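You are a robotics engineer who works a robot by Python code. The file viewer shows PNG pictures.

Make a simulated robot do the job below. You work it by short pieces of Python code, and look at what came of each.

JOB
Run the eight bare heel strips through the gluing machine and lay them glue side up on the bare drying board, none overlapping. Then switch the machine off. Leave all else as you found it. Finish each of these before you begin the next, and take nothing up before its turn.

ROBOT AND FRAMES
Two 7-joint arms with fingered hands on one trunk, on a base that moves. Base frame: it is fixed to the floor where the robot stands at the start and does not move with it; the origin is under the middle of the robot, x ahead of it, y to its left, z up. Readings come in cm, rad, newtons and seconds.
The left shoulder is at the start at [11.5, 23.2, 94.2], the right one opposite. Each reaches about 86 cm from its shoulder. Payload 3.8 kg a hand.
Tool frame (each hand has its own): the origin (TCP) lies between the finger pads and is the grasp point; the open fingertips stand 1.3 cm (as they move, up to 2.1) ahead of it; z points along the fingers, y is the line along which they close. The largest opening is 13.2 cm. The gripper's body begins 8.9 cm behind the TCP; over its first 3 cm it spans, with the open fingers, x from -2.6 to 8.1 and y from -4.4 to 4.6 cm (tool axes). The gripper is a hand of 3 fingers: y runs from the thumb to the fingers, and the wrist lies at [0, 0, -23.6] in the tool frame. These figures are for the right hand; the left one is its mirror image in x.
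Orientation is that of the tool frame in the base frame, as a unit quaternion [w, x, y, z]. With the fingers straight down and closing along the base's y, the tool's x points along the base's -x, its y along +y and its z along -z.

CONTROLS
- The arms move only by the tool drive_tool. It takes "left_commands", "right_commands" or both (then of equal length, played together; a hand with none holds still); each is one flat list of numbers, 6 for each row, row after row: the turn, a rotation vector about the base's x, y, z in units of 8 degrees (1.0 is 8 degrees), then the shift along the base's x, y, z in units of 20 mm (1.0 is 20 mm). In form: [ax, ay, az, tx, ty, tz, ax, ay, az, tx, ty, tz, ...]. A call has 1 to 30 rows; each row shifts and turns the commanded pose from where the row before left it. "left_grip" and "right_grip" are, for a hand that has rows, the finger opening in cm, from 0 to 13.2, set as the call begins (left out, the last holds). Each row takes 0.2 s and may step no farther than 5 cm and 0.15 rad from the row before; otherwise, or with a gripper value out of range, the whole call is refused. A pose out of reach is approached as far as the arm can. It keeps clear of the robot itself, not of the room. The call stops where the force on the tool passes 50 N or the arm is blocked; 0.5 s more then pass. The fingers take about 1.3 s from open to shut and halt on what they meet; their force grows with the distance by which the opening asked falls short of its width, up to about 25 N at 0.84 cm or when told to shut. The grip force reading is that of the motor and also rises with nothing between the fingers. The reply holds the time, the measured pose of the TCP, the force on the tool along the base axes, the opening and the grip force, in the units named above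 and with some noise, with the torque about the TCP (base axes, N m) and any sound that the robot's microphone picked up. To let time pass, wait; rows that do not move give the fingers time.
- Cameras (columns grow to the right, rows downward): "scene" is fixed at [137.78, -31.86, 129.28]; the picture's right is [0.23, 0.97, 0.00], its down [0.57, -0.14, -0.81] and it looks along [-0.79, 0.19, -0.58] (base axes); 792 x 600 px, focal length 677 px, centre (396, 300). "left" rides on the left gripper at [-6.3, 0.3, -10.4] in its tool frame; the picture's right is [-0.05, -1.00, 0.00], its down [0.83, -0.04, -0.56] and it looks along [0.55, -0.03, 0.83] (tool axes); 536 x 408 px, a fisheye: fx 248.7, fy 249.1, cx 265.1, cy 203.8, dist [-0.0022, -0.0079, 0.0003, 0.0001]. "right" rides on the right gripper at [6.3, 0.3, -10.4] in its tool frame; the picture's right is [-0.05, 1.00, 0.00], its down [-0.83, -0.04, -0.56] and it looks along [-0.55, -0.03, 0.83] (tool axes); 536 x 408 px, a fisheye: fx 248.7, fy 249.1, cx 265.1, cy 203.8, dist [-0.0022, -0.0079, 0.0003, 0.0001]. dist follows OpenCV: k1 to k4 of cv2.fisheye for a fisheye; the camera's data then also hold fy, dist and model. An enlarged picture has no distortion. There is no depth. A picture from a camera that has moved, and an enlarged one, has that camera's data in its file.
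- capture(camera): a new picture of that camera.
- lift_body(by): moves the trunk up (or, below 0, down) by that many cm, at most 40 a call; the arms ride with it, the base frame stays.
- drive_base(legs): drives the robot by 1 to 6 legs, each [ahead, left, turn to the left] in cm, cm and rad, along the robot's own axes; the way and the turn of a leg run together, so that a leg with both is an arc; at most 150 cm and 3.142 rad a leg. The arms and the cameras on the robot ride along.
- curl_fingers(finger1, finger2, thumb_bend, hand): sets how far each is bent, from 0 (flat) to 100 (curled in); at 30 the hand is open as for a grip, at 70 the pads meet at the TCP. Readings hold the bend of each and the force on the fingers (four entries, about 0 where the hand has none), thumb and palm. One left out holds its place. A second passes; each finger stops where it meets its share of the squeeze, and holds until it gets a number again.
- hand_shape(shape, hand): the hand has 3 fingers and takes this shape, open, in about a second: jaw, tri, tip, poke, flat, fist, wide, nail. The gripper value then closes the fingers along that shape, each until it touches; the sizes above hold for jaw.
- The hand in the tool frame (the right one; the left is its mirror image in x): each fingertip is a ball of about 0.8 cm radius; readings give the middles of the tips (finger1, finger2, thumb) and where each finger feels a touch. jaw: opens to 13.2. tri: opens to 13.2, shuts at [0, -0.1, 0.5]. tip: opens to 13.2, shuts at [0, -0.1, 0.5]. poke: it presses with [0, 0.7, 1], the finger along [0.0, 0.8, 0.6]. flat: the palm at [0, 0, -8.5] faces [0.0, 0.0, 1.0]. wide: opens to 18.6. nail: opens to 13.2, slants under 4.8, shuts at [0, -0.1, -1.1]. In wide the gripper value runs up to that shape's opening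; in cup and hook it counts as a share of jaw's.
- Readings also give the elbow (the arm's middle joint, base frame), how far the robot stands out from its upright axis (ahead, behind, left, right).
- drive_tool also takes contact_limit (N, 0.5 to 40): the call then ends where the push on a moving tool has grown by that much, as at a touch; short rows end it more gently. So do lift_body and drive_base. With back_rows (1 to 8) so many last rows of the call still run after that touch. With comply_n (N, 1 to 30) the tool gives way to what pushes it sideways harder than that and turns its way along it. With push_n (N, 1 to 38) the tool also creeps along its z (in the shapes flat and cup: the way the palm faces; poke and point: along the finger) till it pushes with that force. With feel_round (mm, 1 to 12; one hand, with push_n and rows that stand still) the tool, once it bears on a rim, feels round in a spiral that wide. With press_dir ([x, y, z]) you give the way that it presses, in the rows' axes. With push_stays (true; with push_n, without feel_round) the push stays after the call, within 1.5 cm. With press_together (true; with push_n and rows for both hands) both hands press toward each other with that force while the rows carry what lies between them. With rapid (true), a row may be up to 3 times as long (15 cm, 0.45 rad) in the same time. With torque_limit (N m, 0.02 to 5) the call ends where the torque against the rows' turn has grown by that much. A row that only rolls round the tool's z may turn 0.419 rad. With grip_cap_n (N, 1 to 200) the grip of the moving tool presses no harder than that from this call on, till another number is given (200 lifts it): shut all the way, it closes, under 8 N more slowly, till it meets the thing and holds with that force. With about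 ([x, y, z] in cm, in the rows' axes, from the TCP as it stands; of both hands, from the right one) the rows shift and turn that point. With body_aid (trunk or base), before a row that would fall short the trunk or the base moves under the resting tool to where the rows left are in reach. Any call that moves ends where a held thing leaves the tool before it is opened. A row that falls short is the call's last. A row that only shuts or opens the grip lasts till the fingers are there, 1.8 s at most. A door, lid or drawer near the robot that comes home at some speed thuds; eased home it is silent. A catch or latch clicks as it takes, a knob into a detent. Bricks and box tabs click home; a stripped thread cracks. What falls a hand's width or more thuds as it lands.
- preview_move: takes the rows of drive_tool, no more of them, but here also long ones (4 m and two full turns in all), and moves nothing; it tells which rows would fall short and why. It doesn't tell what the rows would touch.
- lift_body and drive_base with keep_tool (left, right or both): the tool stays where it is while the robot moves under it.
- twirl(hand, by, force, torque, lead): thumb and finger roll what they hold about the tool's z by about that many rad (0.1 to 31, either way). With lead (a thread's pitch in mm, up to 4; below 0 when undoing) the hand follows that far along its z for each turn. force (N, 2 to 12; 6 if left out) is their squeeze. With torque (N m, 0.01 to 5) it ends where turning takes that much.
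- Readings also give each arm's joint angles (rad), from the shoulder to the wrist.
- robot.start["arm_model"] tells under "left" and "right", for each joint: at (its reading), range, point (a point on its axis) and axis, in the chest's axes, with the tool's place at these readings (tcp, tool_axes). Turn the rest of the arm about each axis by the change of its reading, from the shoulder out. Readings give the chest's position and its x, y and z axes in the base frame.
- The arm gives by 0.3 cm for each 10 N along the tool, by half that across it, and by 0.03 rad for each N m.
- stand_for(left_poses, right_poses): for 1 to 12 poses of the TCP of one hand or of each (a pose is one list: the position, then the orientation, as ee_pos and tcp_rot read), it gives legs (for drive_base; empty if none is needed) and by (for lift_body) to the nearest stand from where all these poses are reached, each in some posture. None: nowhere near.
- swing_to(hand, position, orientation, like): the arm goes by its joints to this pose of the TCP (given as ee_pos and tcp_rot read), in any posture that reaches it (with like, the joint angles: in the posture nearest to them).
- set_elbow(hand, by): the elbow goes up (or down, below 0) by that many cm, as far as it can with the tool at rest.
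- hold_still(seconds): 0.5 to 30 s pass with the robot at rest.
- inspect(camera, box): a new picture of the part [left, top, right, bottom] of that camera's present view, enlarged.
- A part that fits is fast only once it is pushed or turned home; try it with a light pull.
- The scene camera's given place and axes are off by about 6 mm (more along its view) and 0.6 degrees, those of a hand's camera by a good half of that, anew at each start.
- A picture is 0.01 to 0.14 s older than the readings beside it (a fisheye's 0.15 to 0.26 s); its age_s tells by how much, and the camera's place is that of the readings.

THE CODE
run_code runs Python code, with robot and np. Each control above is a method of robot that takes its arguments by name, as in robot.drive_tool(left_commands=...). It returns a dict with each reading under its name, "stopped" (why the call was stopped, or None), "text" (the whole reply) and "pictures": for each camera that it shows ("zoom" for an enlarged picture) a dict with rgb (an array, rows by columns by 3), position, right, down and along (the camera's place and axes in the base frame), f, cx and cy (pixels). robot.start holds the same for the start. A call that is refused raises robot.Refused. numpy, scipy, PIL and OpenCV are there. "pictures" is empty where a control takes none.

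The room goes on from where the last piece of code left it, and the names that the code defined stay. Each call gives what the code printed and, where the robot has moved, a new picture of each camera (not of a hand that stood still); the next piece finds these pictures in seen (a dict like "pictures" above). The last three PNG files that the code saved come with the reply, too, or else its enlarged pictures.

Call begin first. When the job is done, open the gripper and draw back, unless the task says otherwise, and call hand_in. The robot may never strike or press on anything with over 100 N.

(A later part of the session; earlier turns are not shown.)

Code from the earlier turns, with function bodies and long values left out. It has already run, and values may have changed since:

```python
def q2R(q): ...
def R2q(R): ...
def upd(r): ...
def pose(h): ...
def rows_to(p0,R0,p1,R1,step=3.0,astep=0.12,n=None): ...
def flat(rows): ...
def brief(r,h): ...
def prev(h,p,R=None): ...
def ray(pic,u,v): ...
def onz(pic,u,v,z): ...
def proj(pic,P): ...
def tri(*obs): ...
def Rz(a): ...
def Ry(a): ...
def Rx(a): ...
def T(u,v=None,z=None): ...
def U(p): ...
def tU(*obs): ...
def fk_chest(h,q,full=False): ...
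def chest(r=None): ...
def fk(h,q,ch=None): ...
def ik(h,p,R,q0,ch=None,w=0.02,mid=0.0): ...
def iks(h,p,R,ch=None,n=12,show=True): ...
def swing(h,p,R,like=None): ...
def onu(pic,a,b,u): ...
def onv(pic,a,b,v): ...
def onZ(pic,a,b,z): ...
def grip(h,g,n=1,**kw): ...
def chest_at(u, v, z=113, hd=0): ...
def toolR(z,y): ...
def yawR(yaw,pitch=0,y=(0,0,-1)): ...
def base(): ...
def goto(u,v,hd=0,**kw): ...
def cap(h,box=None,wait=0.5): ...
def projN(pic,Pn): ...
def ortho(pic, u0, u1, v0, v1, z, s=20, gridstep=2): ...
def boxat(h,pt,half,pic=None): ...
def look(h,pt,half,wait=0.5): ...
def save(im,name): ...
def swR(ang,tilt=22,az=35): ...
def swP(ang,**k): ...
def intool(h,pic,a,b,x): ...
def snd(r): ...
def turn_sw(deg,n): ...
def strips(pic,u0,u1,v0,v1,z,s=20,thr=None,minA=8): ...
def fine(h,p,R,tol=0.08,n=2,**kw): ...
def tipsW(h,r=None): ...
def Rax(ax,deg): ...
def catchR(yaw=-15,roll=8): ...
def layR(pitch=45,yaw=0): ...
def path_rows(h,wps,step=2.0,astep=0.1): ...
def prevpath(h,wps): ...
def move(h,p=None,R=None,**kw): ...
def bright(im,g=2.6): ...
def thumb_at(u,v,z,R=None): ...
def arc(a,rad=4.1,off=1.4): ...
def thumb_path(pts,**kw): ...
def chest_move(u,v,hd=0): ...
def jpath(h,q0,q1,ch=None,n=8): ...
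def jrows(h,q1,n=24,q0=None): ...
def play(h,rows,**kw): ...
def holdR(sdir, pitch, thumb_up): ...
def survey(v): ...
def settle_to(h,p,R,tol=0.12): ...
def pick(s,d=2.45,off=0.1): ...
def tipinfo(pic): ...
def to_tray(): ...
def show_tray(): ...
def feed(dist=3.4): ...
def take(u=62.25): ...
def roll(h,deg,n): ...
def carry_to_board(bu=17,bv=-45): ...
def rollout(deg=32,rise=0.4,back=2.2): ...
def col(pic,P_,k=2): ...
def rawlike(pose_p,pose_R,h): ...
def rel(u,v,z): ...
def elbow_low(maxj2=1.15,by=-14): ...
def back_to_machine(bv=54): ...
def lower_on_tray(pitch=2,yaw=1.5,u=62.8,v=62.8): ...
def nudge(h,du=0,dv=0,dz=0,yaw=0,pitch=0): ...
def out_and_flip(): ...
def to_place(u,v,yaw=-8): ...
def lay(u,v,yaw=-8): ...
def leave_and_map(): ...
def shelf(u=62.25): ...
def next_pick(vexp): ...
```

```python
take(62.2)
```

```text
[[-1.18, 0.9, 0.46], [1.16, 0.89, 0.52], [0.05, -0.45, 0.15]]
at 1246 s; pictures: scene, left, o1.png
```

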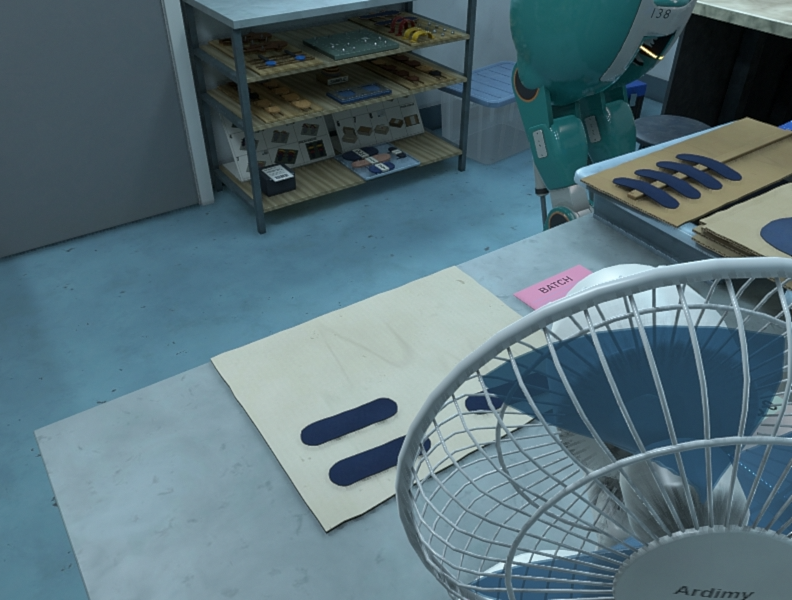

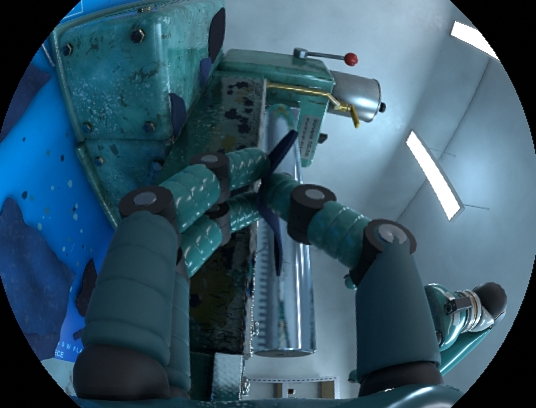

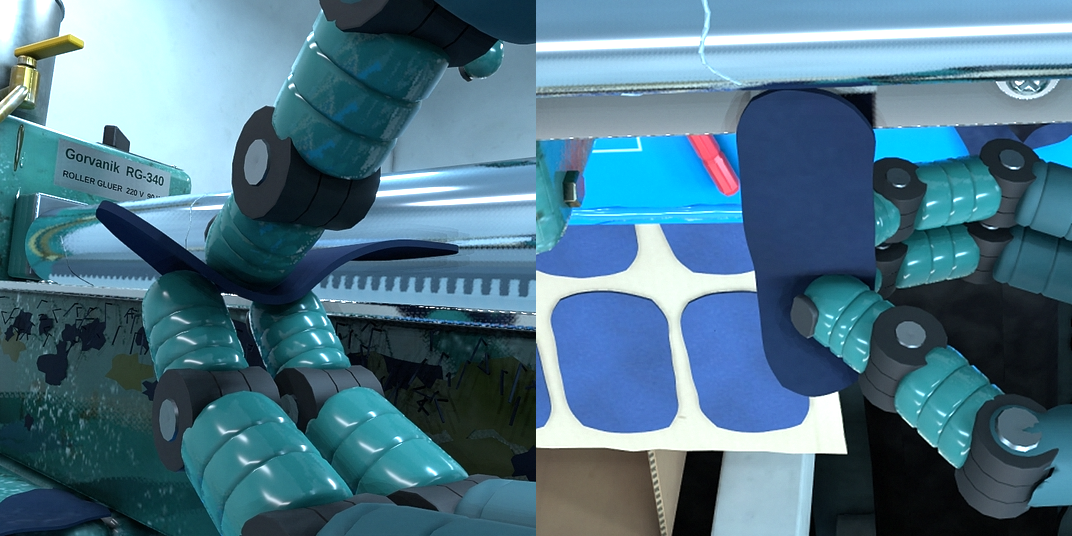

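```python
out_and_flip(); to_place(71.8,-39.8,yaw=-12)
```

```text
left t=1260.0 pos [ 26.79 108.79 105.93] F [-0.4  0.4  0.2] gap 0.22 gf 0.1 stop None
   U [ 64.    91.96 105.93] j [ 0.1   1.04  0.38  2.2   0.78 -0.38  0.38] elb [ 14.44 106.86  96.37]
base [ 13.71 -33.16   0.08] None L [ 70.26  -3.45 112.96] R [ 58.75 -51.79 112.25]
[ 47.63   2.13 100.4 ] [1.339, 0.693, -1.178, 2.091, 0.143, -1.424, 1.381]
left t=1282.1 pos [80.59 -9.36 84.08] F [ 0.2 -0.3  0.5] gap 0.22 gf 0.1 stop None
   err [0.01 0.2  0.08] ang 0.006 j [ 1.45  0.48 -1.13  1.68  0.52 -1.41  1.24]
elbow [ 49.85  -5.32 101.07] [[-1.18, 0.9, 0.46], [1.16, 0.89, 0.52], [0.03, -0.22, 0.05]]
at 1282 s; pictures: scene, right, left
```

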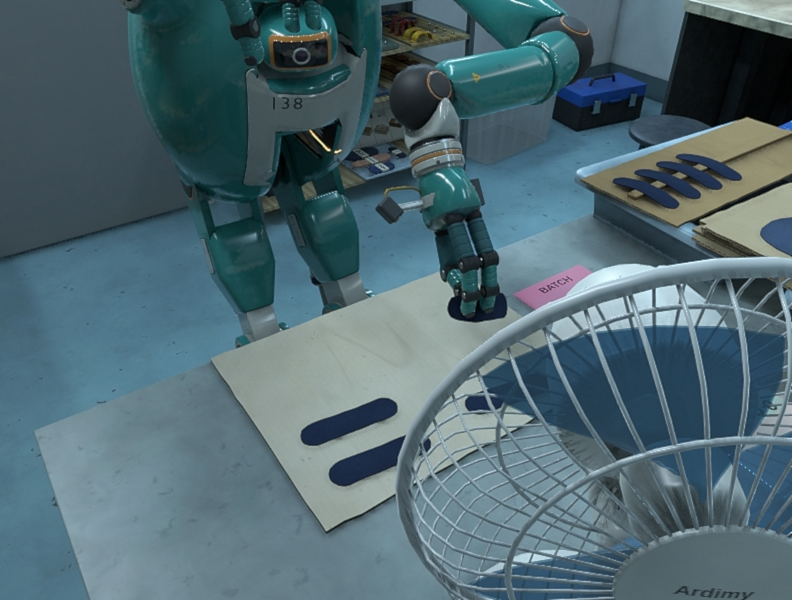

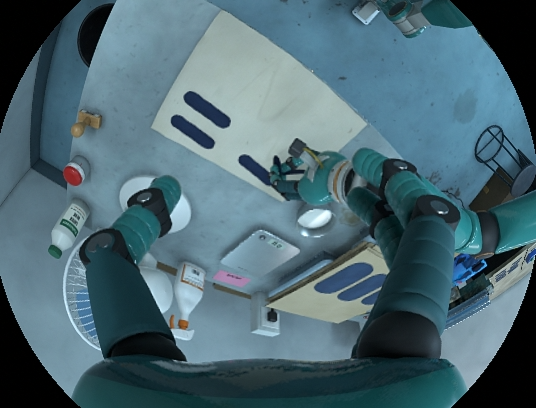

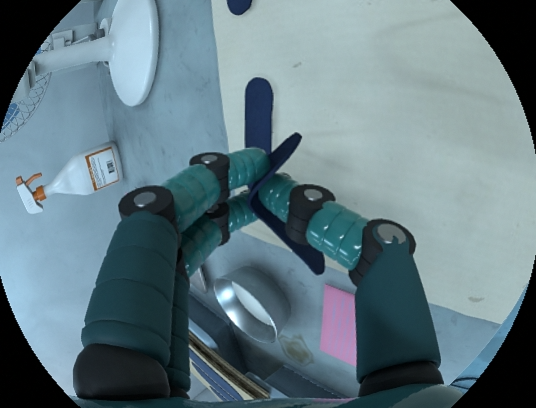

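```python
lay(71.8,-39.8,yaw=-12)
```

```text
[ 71.8  -39.76  78.01] None
None [array([ 75.9 , -41.7 ,  78.63]), array([ 76.31, -39.34,  78.54]), array([ 71.43, -39.42,  77.97])]
left t=1299.7 pos [ 79.6  -11.59  78.69] F [-0.5  0.4  0.4] gap 3.42 gf 0.0 stop None
at 1301 s; pictures: scene, left, o1.png
```

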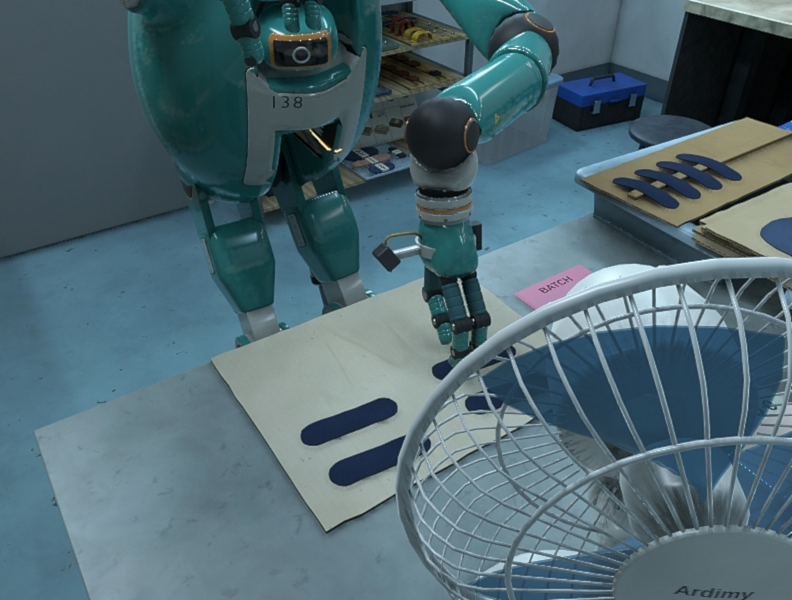

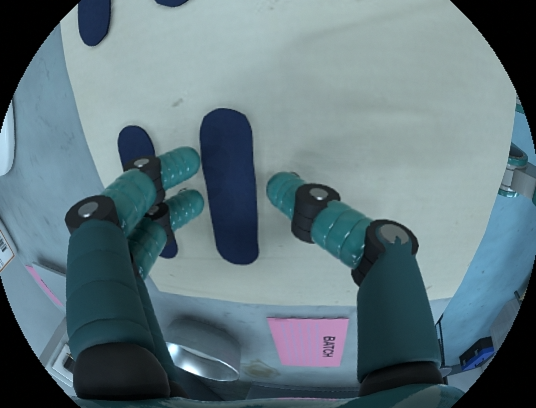

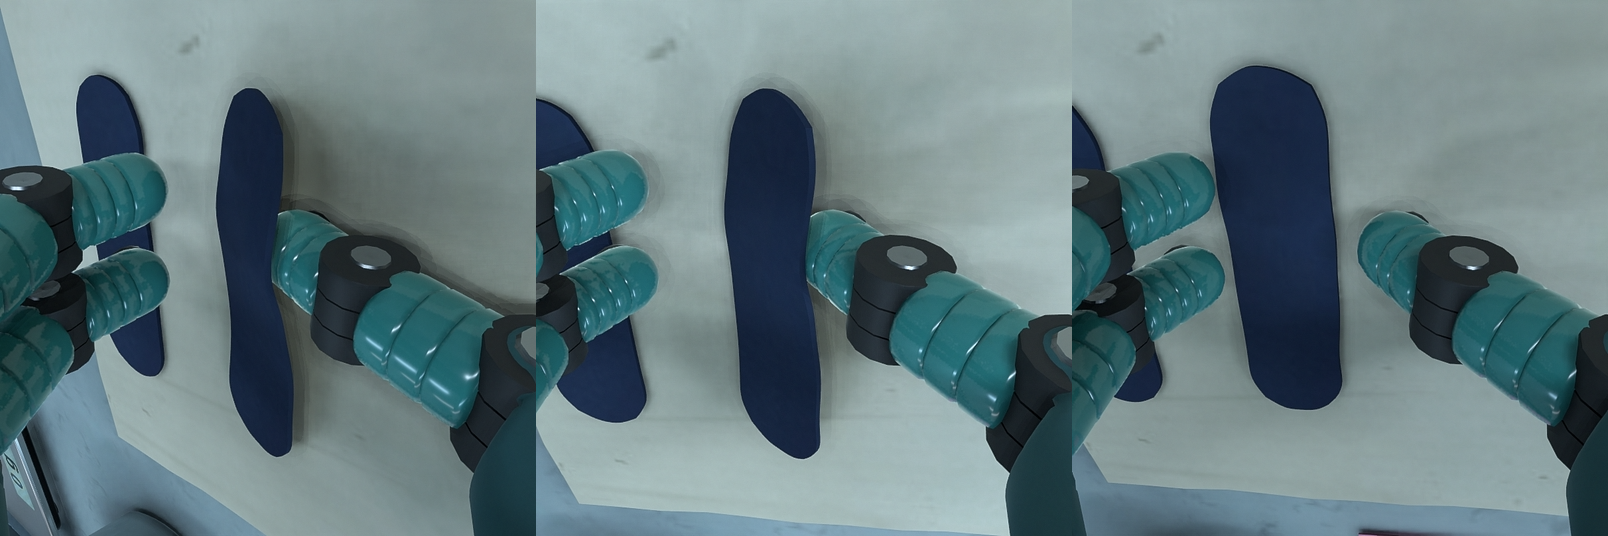

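```python
leave_and_map(); back_to_machine(); next_pick(15)
```

```text
strip c [ 73.2  -37.78] ang 82.0 L 10.6 W 2.64 A 26.9 [ 72.46 -43.03] [ 73.94 -32.56]
  strip c [ 79.55 -38.01] ang 80.5 L 10.6 W 2.59 A 26.4 [ 78.67 -43.29] [ 80.43 -32.81]
  strip c [ 73.22 -54.67] ang 83.7 L 10.6 W 2.64 A 26.9 [ 72.64 -59.92] [ 73.8  -49.39]
  strip c [ 79.21 -54.79] ang 82.8 L 10.6 W 2.64 A 26.8 [ 78.55 -60.04] [ 79.87 -49.56]
left t=1311.9 pos [ 67.3   13.75 102.04] F [-0.6  0.4  0.5] gap 3.43 gf 0.1 stop None
   err [ 0.08 -0.07  0.04] ang 0.005 j [ 0.88  1.45 -0.57  2.43  0.34 -0.96  1.29]
elbow [31.46 16.24 96.42] [0.646, 1.018, -0.136, 2.416, 0.473, -1.166, 0.771]
left t=1315.7 pos [ 64.09  24.45 113.04] F [0.4 0.4 0. ] gap 3.43 gf 0.0 stop None
   err [-0.12  0.    0.04] ang 0.007 j [ 0.34  1.14  0.33  2.29  0.66 -0.66  0.62]
base [11.5  54.96 -0.72] None L [ 67.01  87.11 113.03] R [ 54.27  34.11 112.2 ]
left t=1330.4 pos [ 26.87 108.73 108.01] F [-0.5 -0.6  0.5] gap 3.43 gf 0.0 stop None
   U [ 64.05  91.88 108.01] j [-0.4   1.56  0.52  2.24 -0.65 -0.36 -0.97] elb [ 15.15 111.31 113.95]
left t=1332.4 pos [ 26.82 104.49  96.43] F [-0.1 -0.8 -0.3] gap 3.43 gf 0.1 stop None
   err [ 0.19  0.01 -0.07] ang 0.006 j [-0.04  1.36 -0.1   2.26 -0.92 -0.52 -0.93]
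[[-1.25, 0.95, 0.49], [1.18, 0.9, 0.61], [-0.01, -4.05, 0.39]] [ 16.43 110.61 104.86]
  strip c [64.66 14.81] ang 0.6 L 10.6 W 2.89 A 29.5 [59.35 14.75] [69.95 14.87]
  strip c [64.72  9.89] ang 0.7 L 10.6 W 2.93 A 29.7 [59.38  9.83] [69.99  9.96]
hover [61.57 14.85 84.96] want [61.65 14.88] gap 4.02
down [61.65 14.65 83.6 ] [1.2, 0.5, 0.0, 0.1, 0.2, 0.0]
shut [61.66 14.68 83.54] 2.38
right t=1353.8 pos [52.16 35.79 88.58] F [-0.6  1.  -0.2] gap 2.3 gf 0.3 stop None
at 1355 s; pictures: scene, right, left, o3.png, o1.png
```

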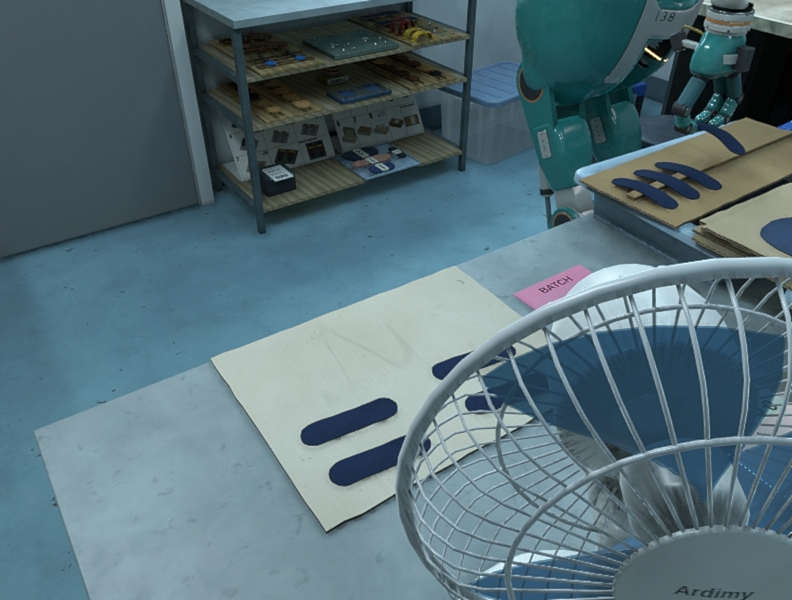

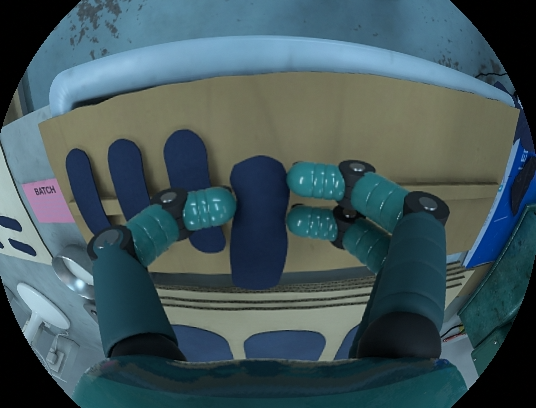

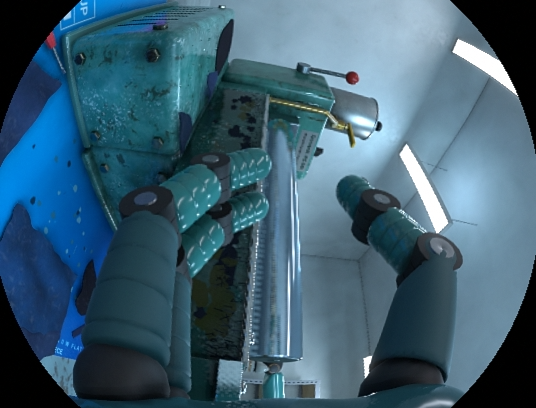

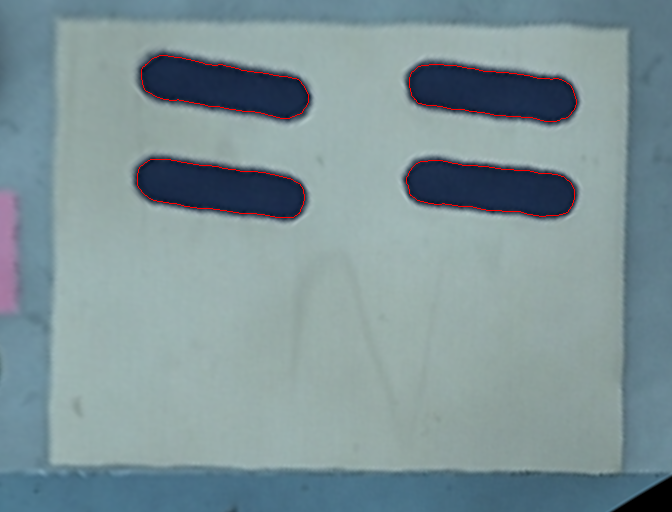

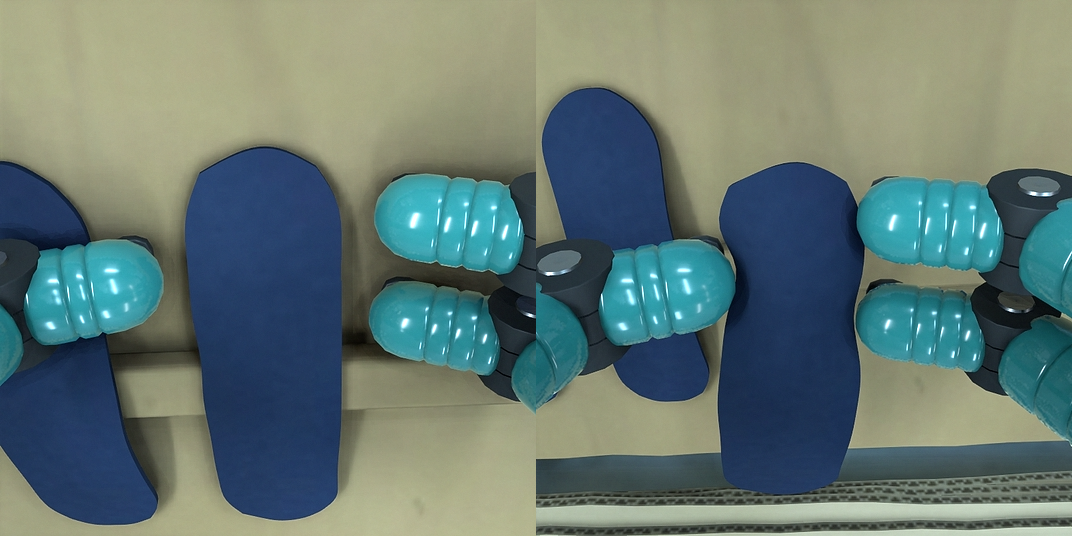

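```python
to_tray(); shelf(); lower_on_tray(pitch=1.5,yaw=2.5,u=62.8)
```

```text
shelf [array([63.02, 83.76, 95.41]), array([62.45, 81.49, 95.83]), array([ 62.74,  83.32, 100.61])] None [0.162, 1.335, -0.319, 2.346, -0.768, -0.665, -1.148]
None
R at [62.8  62.75 97.26]
[array([63.02, 83.76, 95.41]), array([62.45, 81.49, 95.83]), array([ 62.74,  83.32, 100.61])]
at 1377 s; pictures: scene, right, left, o1.png
```

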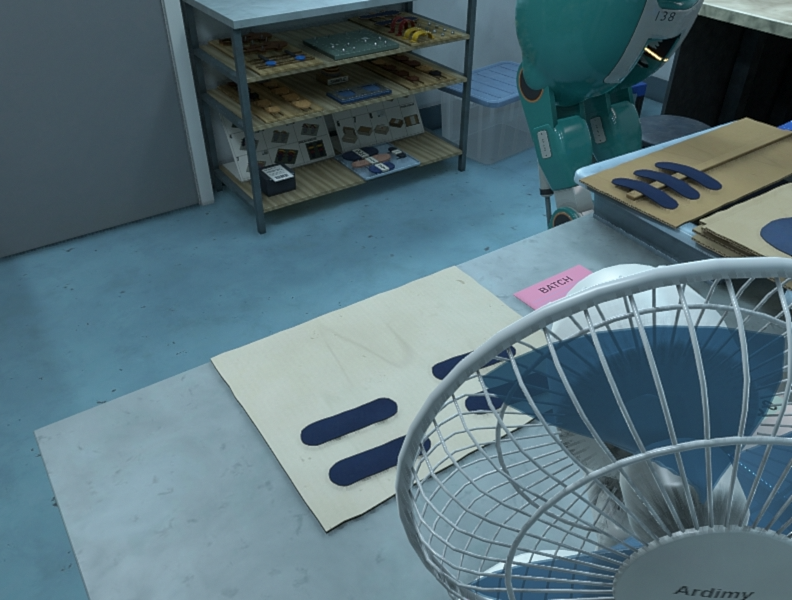

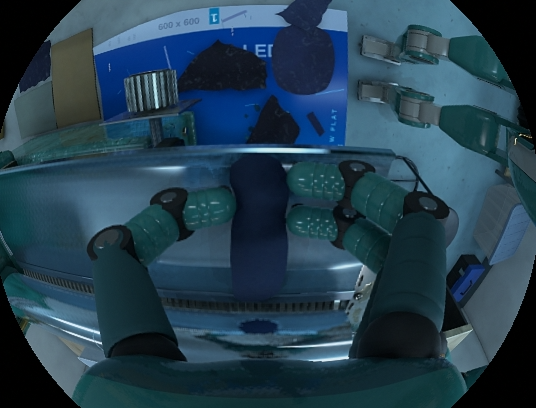

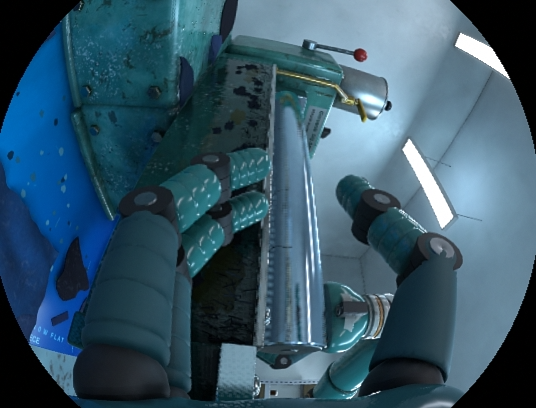

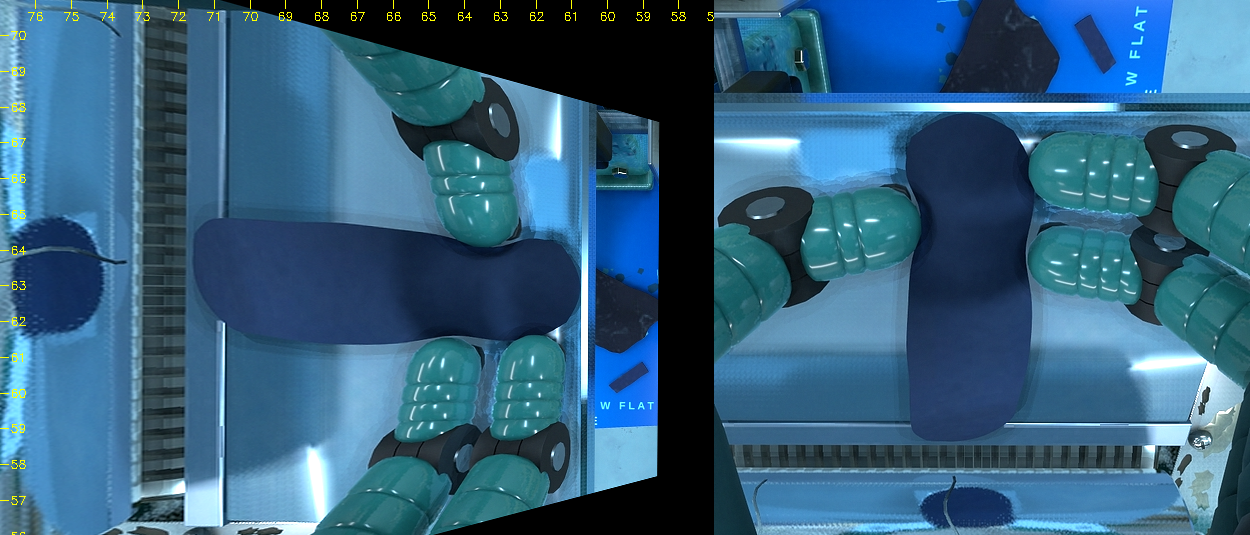

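```python
feed(3.4)
```

```text
right t=1381.3 pos [34.74 84.36 97.25] F [ 0.2 -0.9 -1. ] gap 2.45 gf 0.1 stop stopped in row 7 (right hand): the held thing left the tool; the commanded pose is now the measured one
[array([63.01, 83.75, 95.41]), array([62.45, 81.48, 95.83]), array([ 62.73,  83.31, 100.61])]
at 1388 s; pictures: scene, right, o1.png
```

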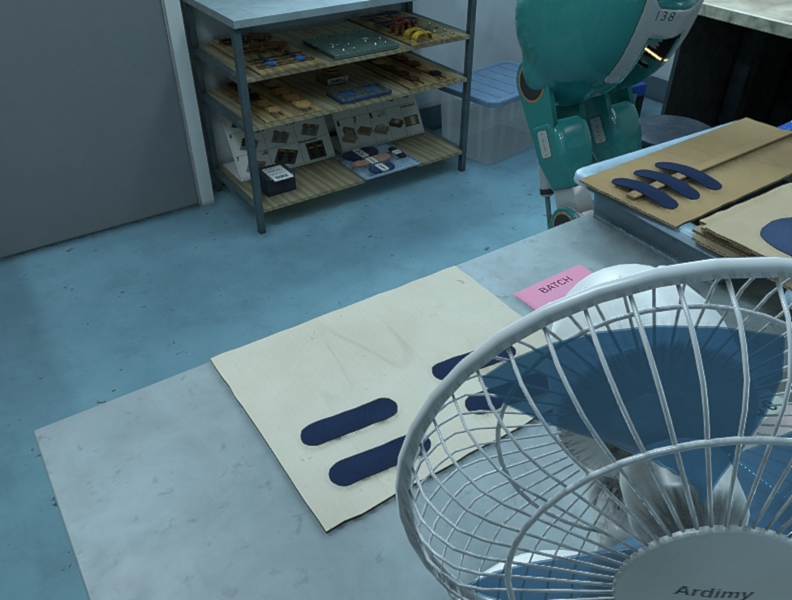

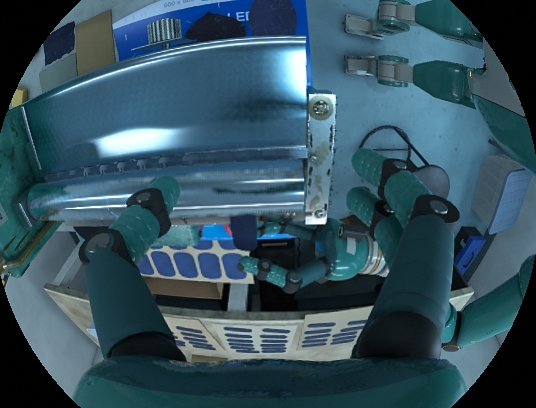

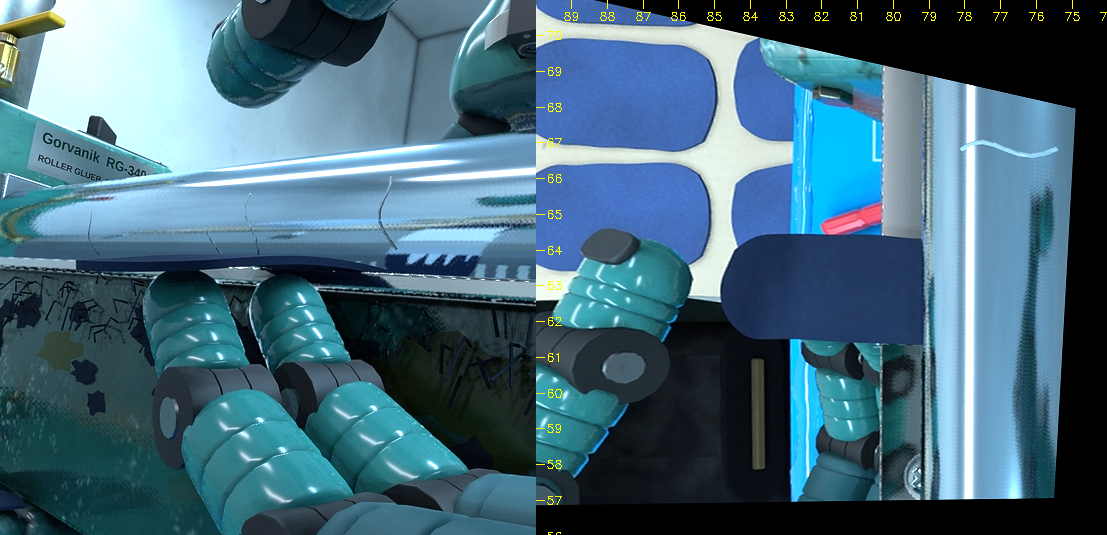

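```python
take(62.1)
```

```text
[[-1.26, 0.87, 0.56], [1.21, 0.96, 0.59], [-0.02, -0.33, 0.16]]
at 1399 s; pictures: scene, left, o1.png
```

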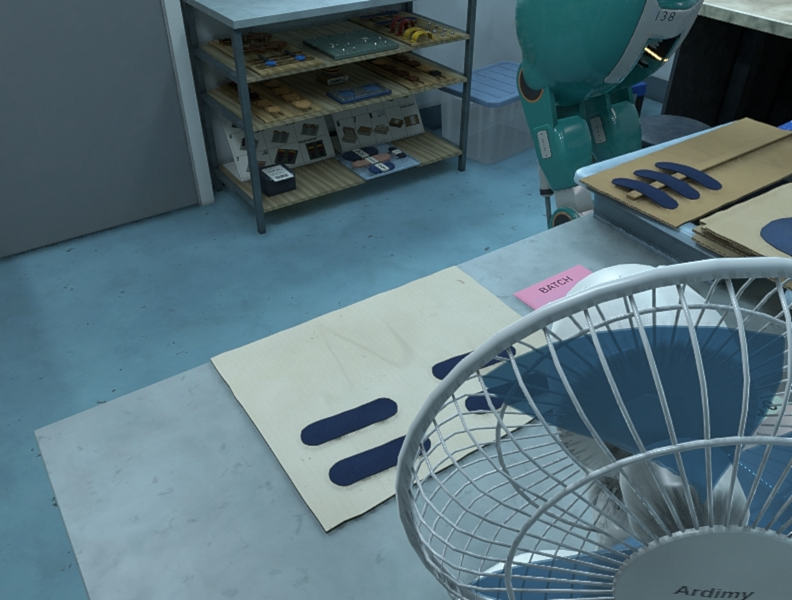

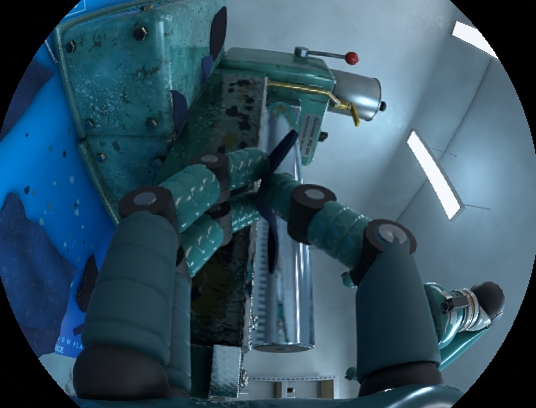

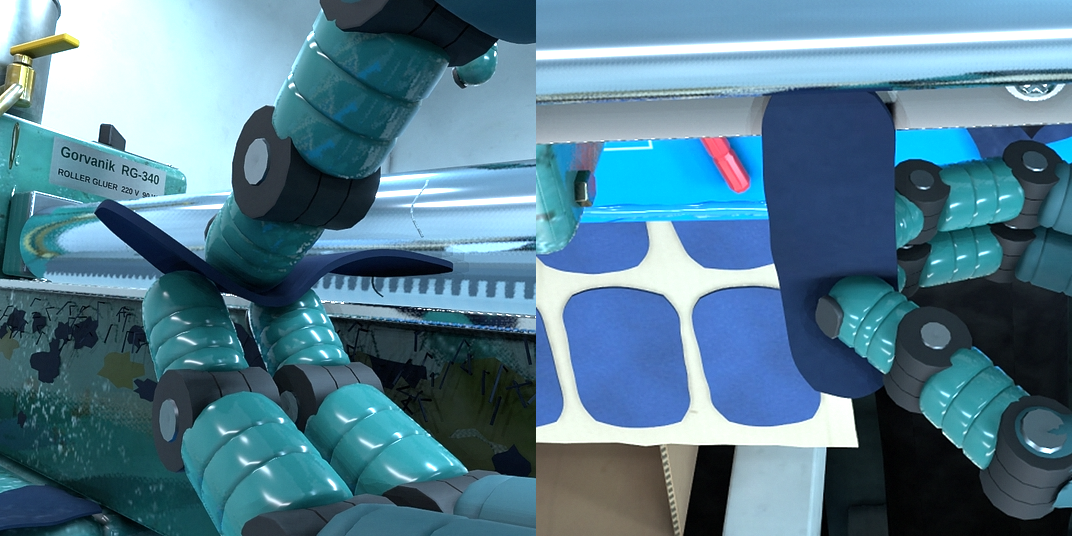

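```python
out_and_flip(); to_place(65.6,-56.5,yaw=-12)
```

```text
left t=1413.3 pos [ 26.7  108.89 105.95] F [-0.6 -0.7  0.5] gap 0.24 gf 0.1 stop None
   U [ 63.95  92.09 105.95] j [-0.01  1.09  0.42  2.25  0.59 -0.34  0.6 ] elb [ 13.94 108.14  98.46]
base [  8.5  -50.07  -1.52] None L [ 64.23 -21.24 113.12] R [ 53.32 -68.27 111.84]
[ 43.33 -14.9  100.57] [1.351, 0.723, -1.187, 2.112, 0.14, -1.449, 1.412]
left t=1436.3 pos [ 80.83 -27.37  84.01] F [0.4 0.9 0.1] gap 0.24 gf 0.1 stop None
   err [0.06 0.   0.01] ang 0.009 j [ 1.44  0.52 -1.14  1.74  0.52 -1.43  1.28]
elbow [ 45.34 -21.63 100.91] [[-1.26, 0.87, 0.56], [1.21, 0.96, 0.59], [-0.02, -0.47, 0.07]]
at 1437 s; pictures: scene, right, left
```

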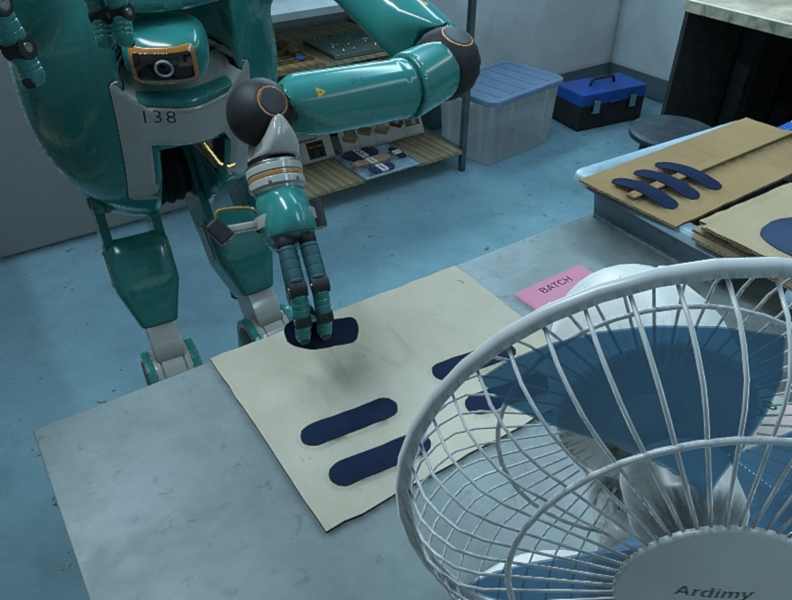

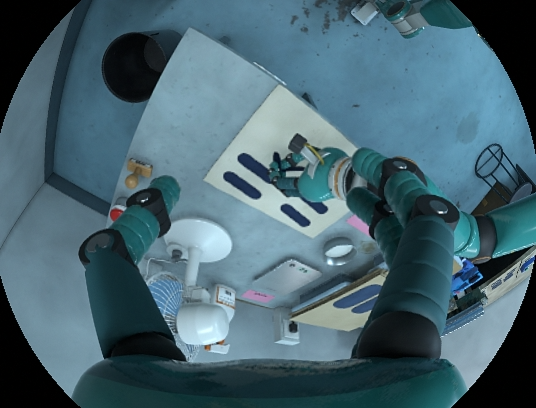

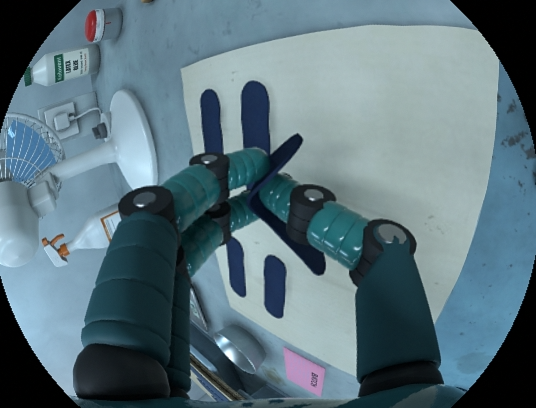

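```python
lay(65.6,-56.5,yaw=-12)
```

```text
[ 65.53 -56.48  78.17] None
None [array([ 69.73, -58.52,  78.47]), array([ 70.34, -56.11,  78.5 ]), array([ 65.3 , -56.26,  77.8 ])]
left t=1453.4 pos [ 79.94 -29.52  78.89] F [ 0.1 -0.4 -0.1] gap 3.43 gf 0.1 stop None
at 1455 s; pictures: scene, left, o1.png
```

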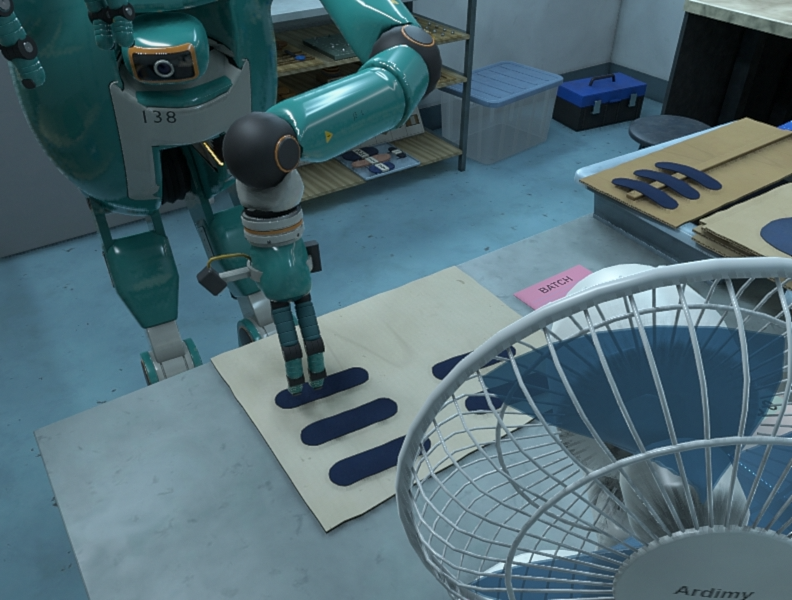

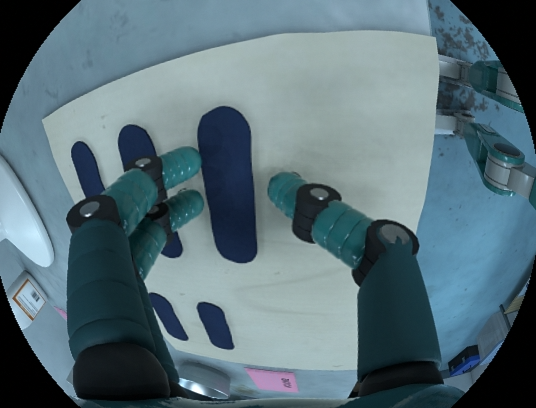

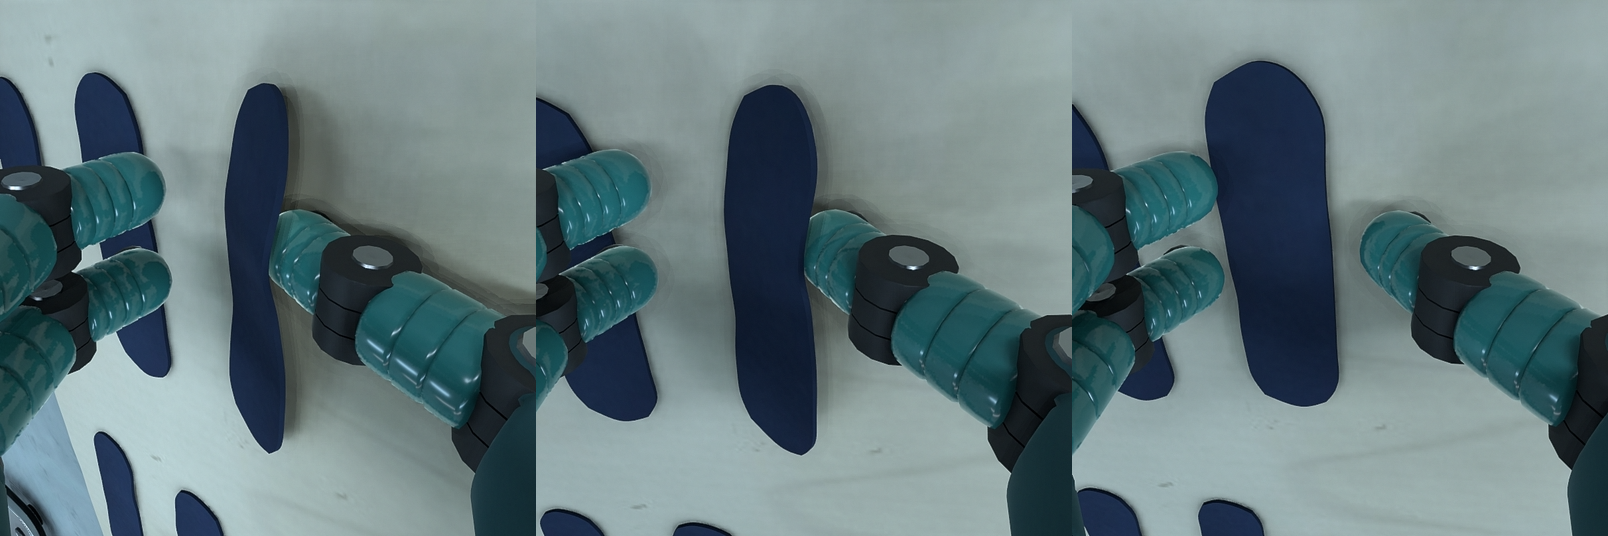

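```python
leave_and_map(); back_to_machine(); next_pick(10)
```

```text
strip c [ 73.05 -37.92] ang 81.9 L 10.4 W 2.56 A 25.7 [ 72.32 -43.09] [ 73.78 -32.83]
  strip c [ 79.38 -38.15] ang 80.6 L 10.5 W 2.48 A 25.1 [ 78.52 -43.36] [ 80.23 -32.97]
  strip c [ 67.02 -54.64] ang 82.3 L 10.5 W 2.61 A 26.5 [ 66.32 -59.84] [ 67.73 -49.4 ]
  strip c [ 73.05 -54.77] ang 83.7 L 10.5 W 2.57 A 26.2 [ 72.48 -59.98] [ 73.63 -49.58]
  strip c [ 79.02 -54.92] ang 82.8 L 10.5 W 2.57 A 25.6 [ 78.37 -60.12] [ 79.68 -49.71]
left t=1465.5 pos [ 68.29  -3.6  101.97] F [0.6 0.6 0.2] gap 3.44 gf 0.1 stop None
   err [-0.12  0.2  -0.03] ang 0.006 j [ 0.86  1.53 -0.55  2.46  0.33 -0.95  1.35]
elbow [26.39  1.17 98.11] [0.604, 1.103, -0.122, 2.438, 0.463, -1.131, 0.841]
left t=1469.4 pos [ 65.52   6.86 113.07] F [ 0.2 -0.2  0.1] gap 3.44 gf 0.1 stop None
   err [0.12 0.03 0.07] ang 0.005 j [ 0.26  1.18  0.38  2.3   0.62 -0.62  0.71]
elbow [ 27.43 -10.75  86.69] [0.63, 0.52, 0.595, 2.323, 0.838, -1.175, -0.045]
base [ 9.66 54.55  0.26] None L [ 63.31  89.08 113.02] R [ 52.87  35.91 112.14]
left t=1487.2 pos [ 26.83 108.75 107.97] F [ 0.4  0.6 -0.3] gap 3.44 gf 0.0 stop None
   U [ 64.02  91.91 107.97] j [ 0.07  1.28  0.32  2.18  0.39 -0.31 -2.21] elb [ 14.25 110.1  103.38]
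left t=1489.3 pos [ 26.71 104.46  96.51] F [-0.3 -0.1  0.2] gap 3.44 gf 0.1 stop None
   err [ 0.08 -0.02  0.01] ang 0.009 j [ 0.09  0.91  0.11  2.18  0.18 -0.26 -2.28]
[[-1.23, 0.89, 0.52], [1.22, 0.99, 0.54], [-0.01, -4.29, 0.35]] [ 11.75 104.62  92.42]
  strip c [64.75  9.67] ang 2.2 L 10.7 W 2.89 A 29.7 [59.38  9.47] [70.03  9.87]
  strip c [64.76  4.69] ang 0.5 L 10.6 W 2.94 A 29.9 [59.45  4.64] [70.09  4.74]
hover [61.71  9.68 84.91] want [61.68  9.65] gap 4.02
down [61.72  9.74 83.75] [0.6, 0.9, 0.0, 0.0, 0.6, 0.0]
shut [61.68  9.73 83.56] 2.43
right t=1510.5 pos [54.08 31.14 88.75] F [0.3 0.9 0.3] gap 2.29 gf 0.8 stop None
at 1512 s; pictures: scene, right, left, o3.png, o1.png
```

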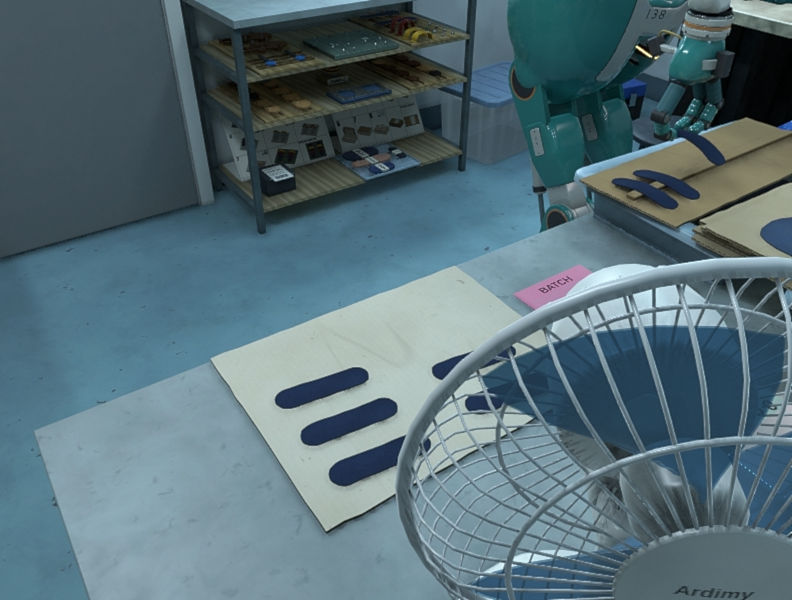

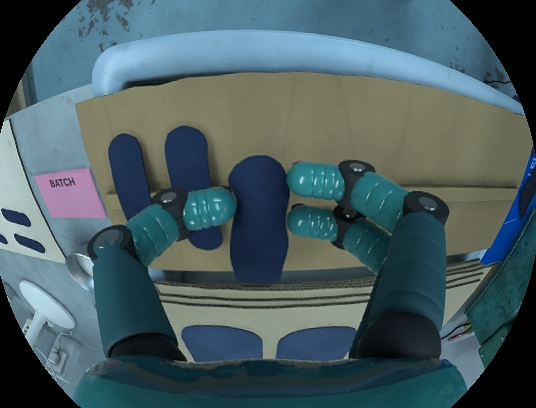

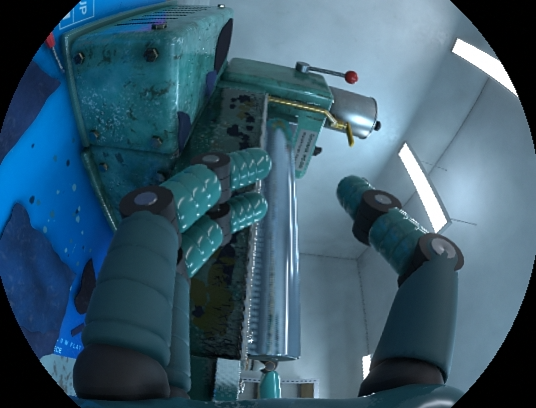

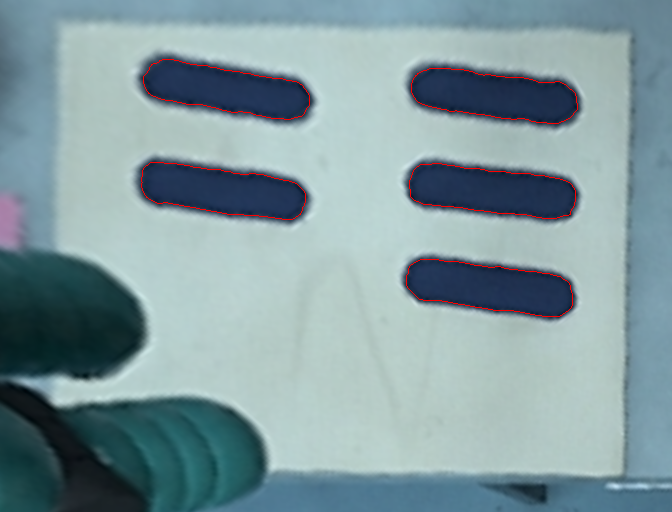

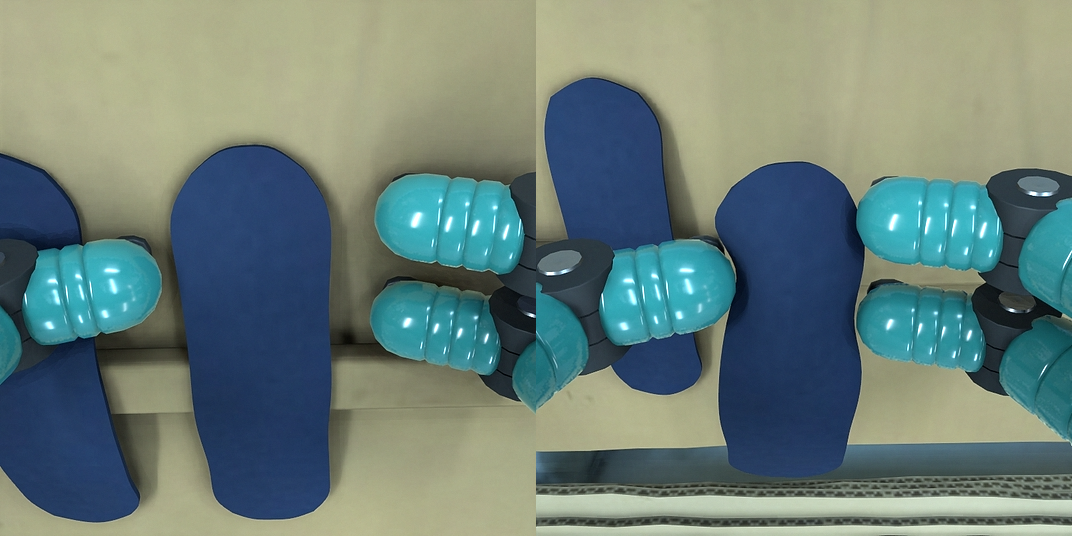

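```python
to_tray(); shelf(); lower_on_tray(pitch=1.5,yaw=2.5,u=62.8)
```

```text
left [62.18 82.83 96.57] None
shelf [array([62.94, 83.66, 95.63]), array([62.31, 81.45, 95.85]), array([ 62.65,  83.33, 100.82])] None [0.171, 0.796, 0.005, 2.258, 0.079, -0.405, -2.304]
None
R at [62.89 62.78 97.28]
[array([62.94, 83.65, 95.64]), array([62.31, 81.44, 95.86]), array([ 62.65,  83.32, 100.83])]
at 1537 s; pictures: scene, right, left, o1.png
```

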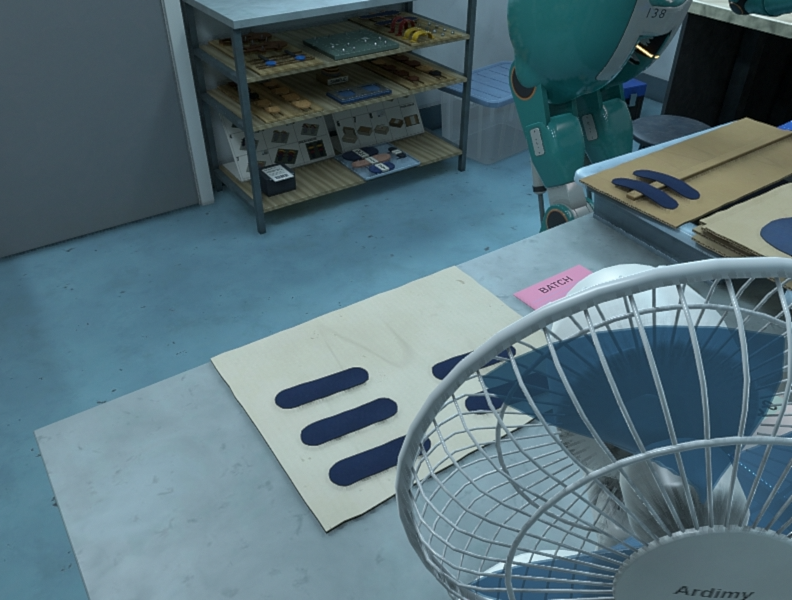

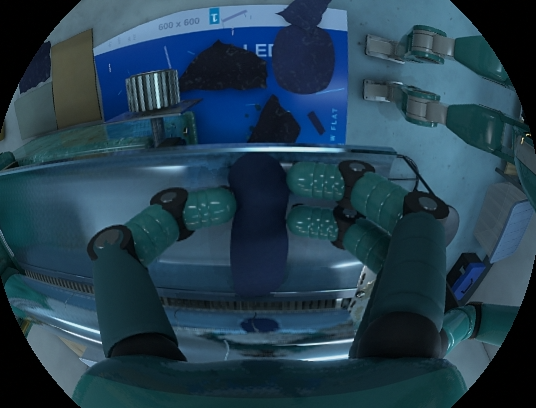

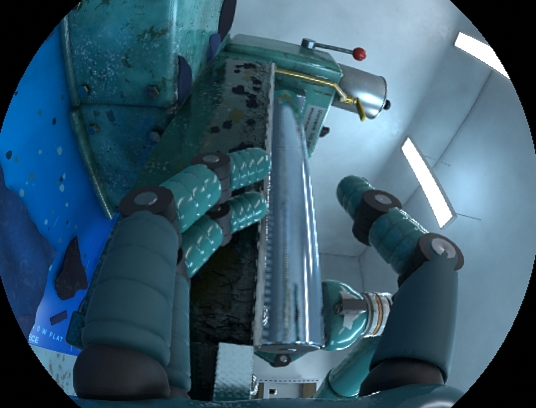

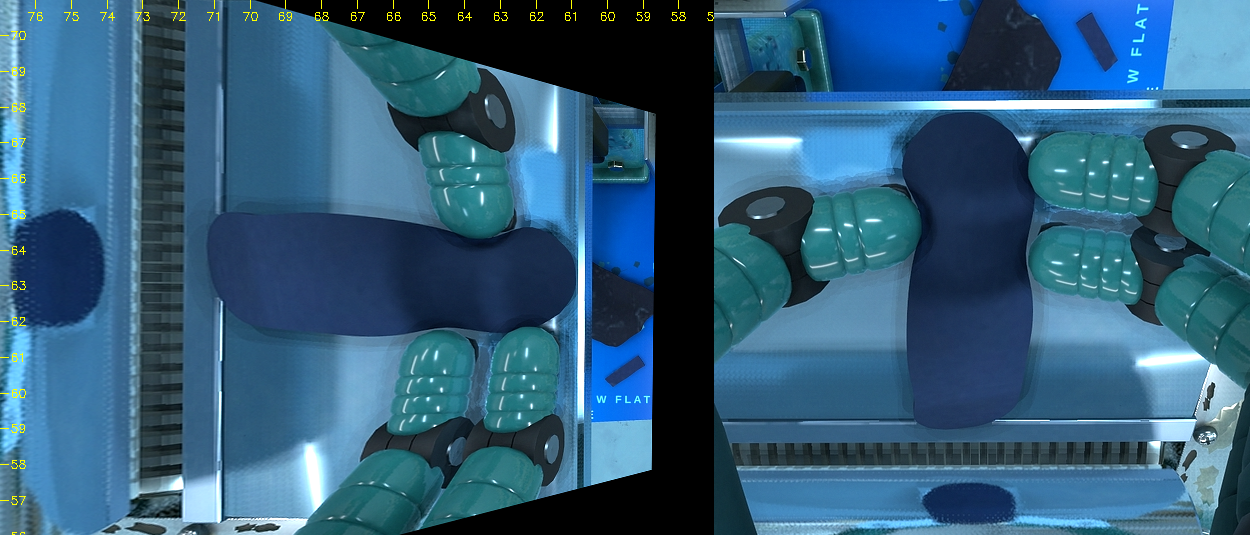

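```python
nudge('right',-0.25,0,0); feed(3.6)
```

```text
right [62.59 62.81 97.18] None
right t=1541.7 pos [34.75 84.34 97.12] F [-0.1  0.5  0. ] gap 2.36 gf 0.0 stop stopped in row 7 (right hand): the held thing left the tool; the commanded pose is now the measured one
[array([62.94, 83.65, 95.64]), array([62.31, 81.44, 95.86]), array([ 62.65,  83.32, 100.83])]
at 1549 s; pictures: scene, right, o1.png
```

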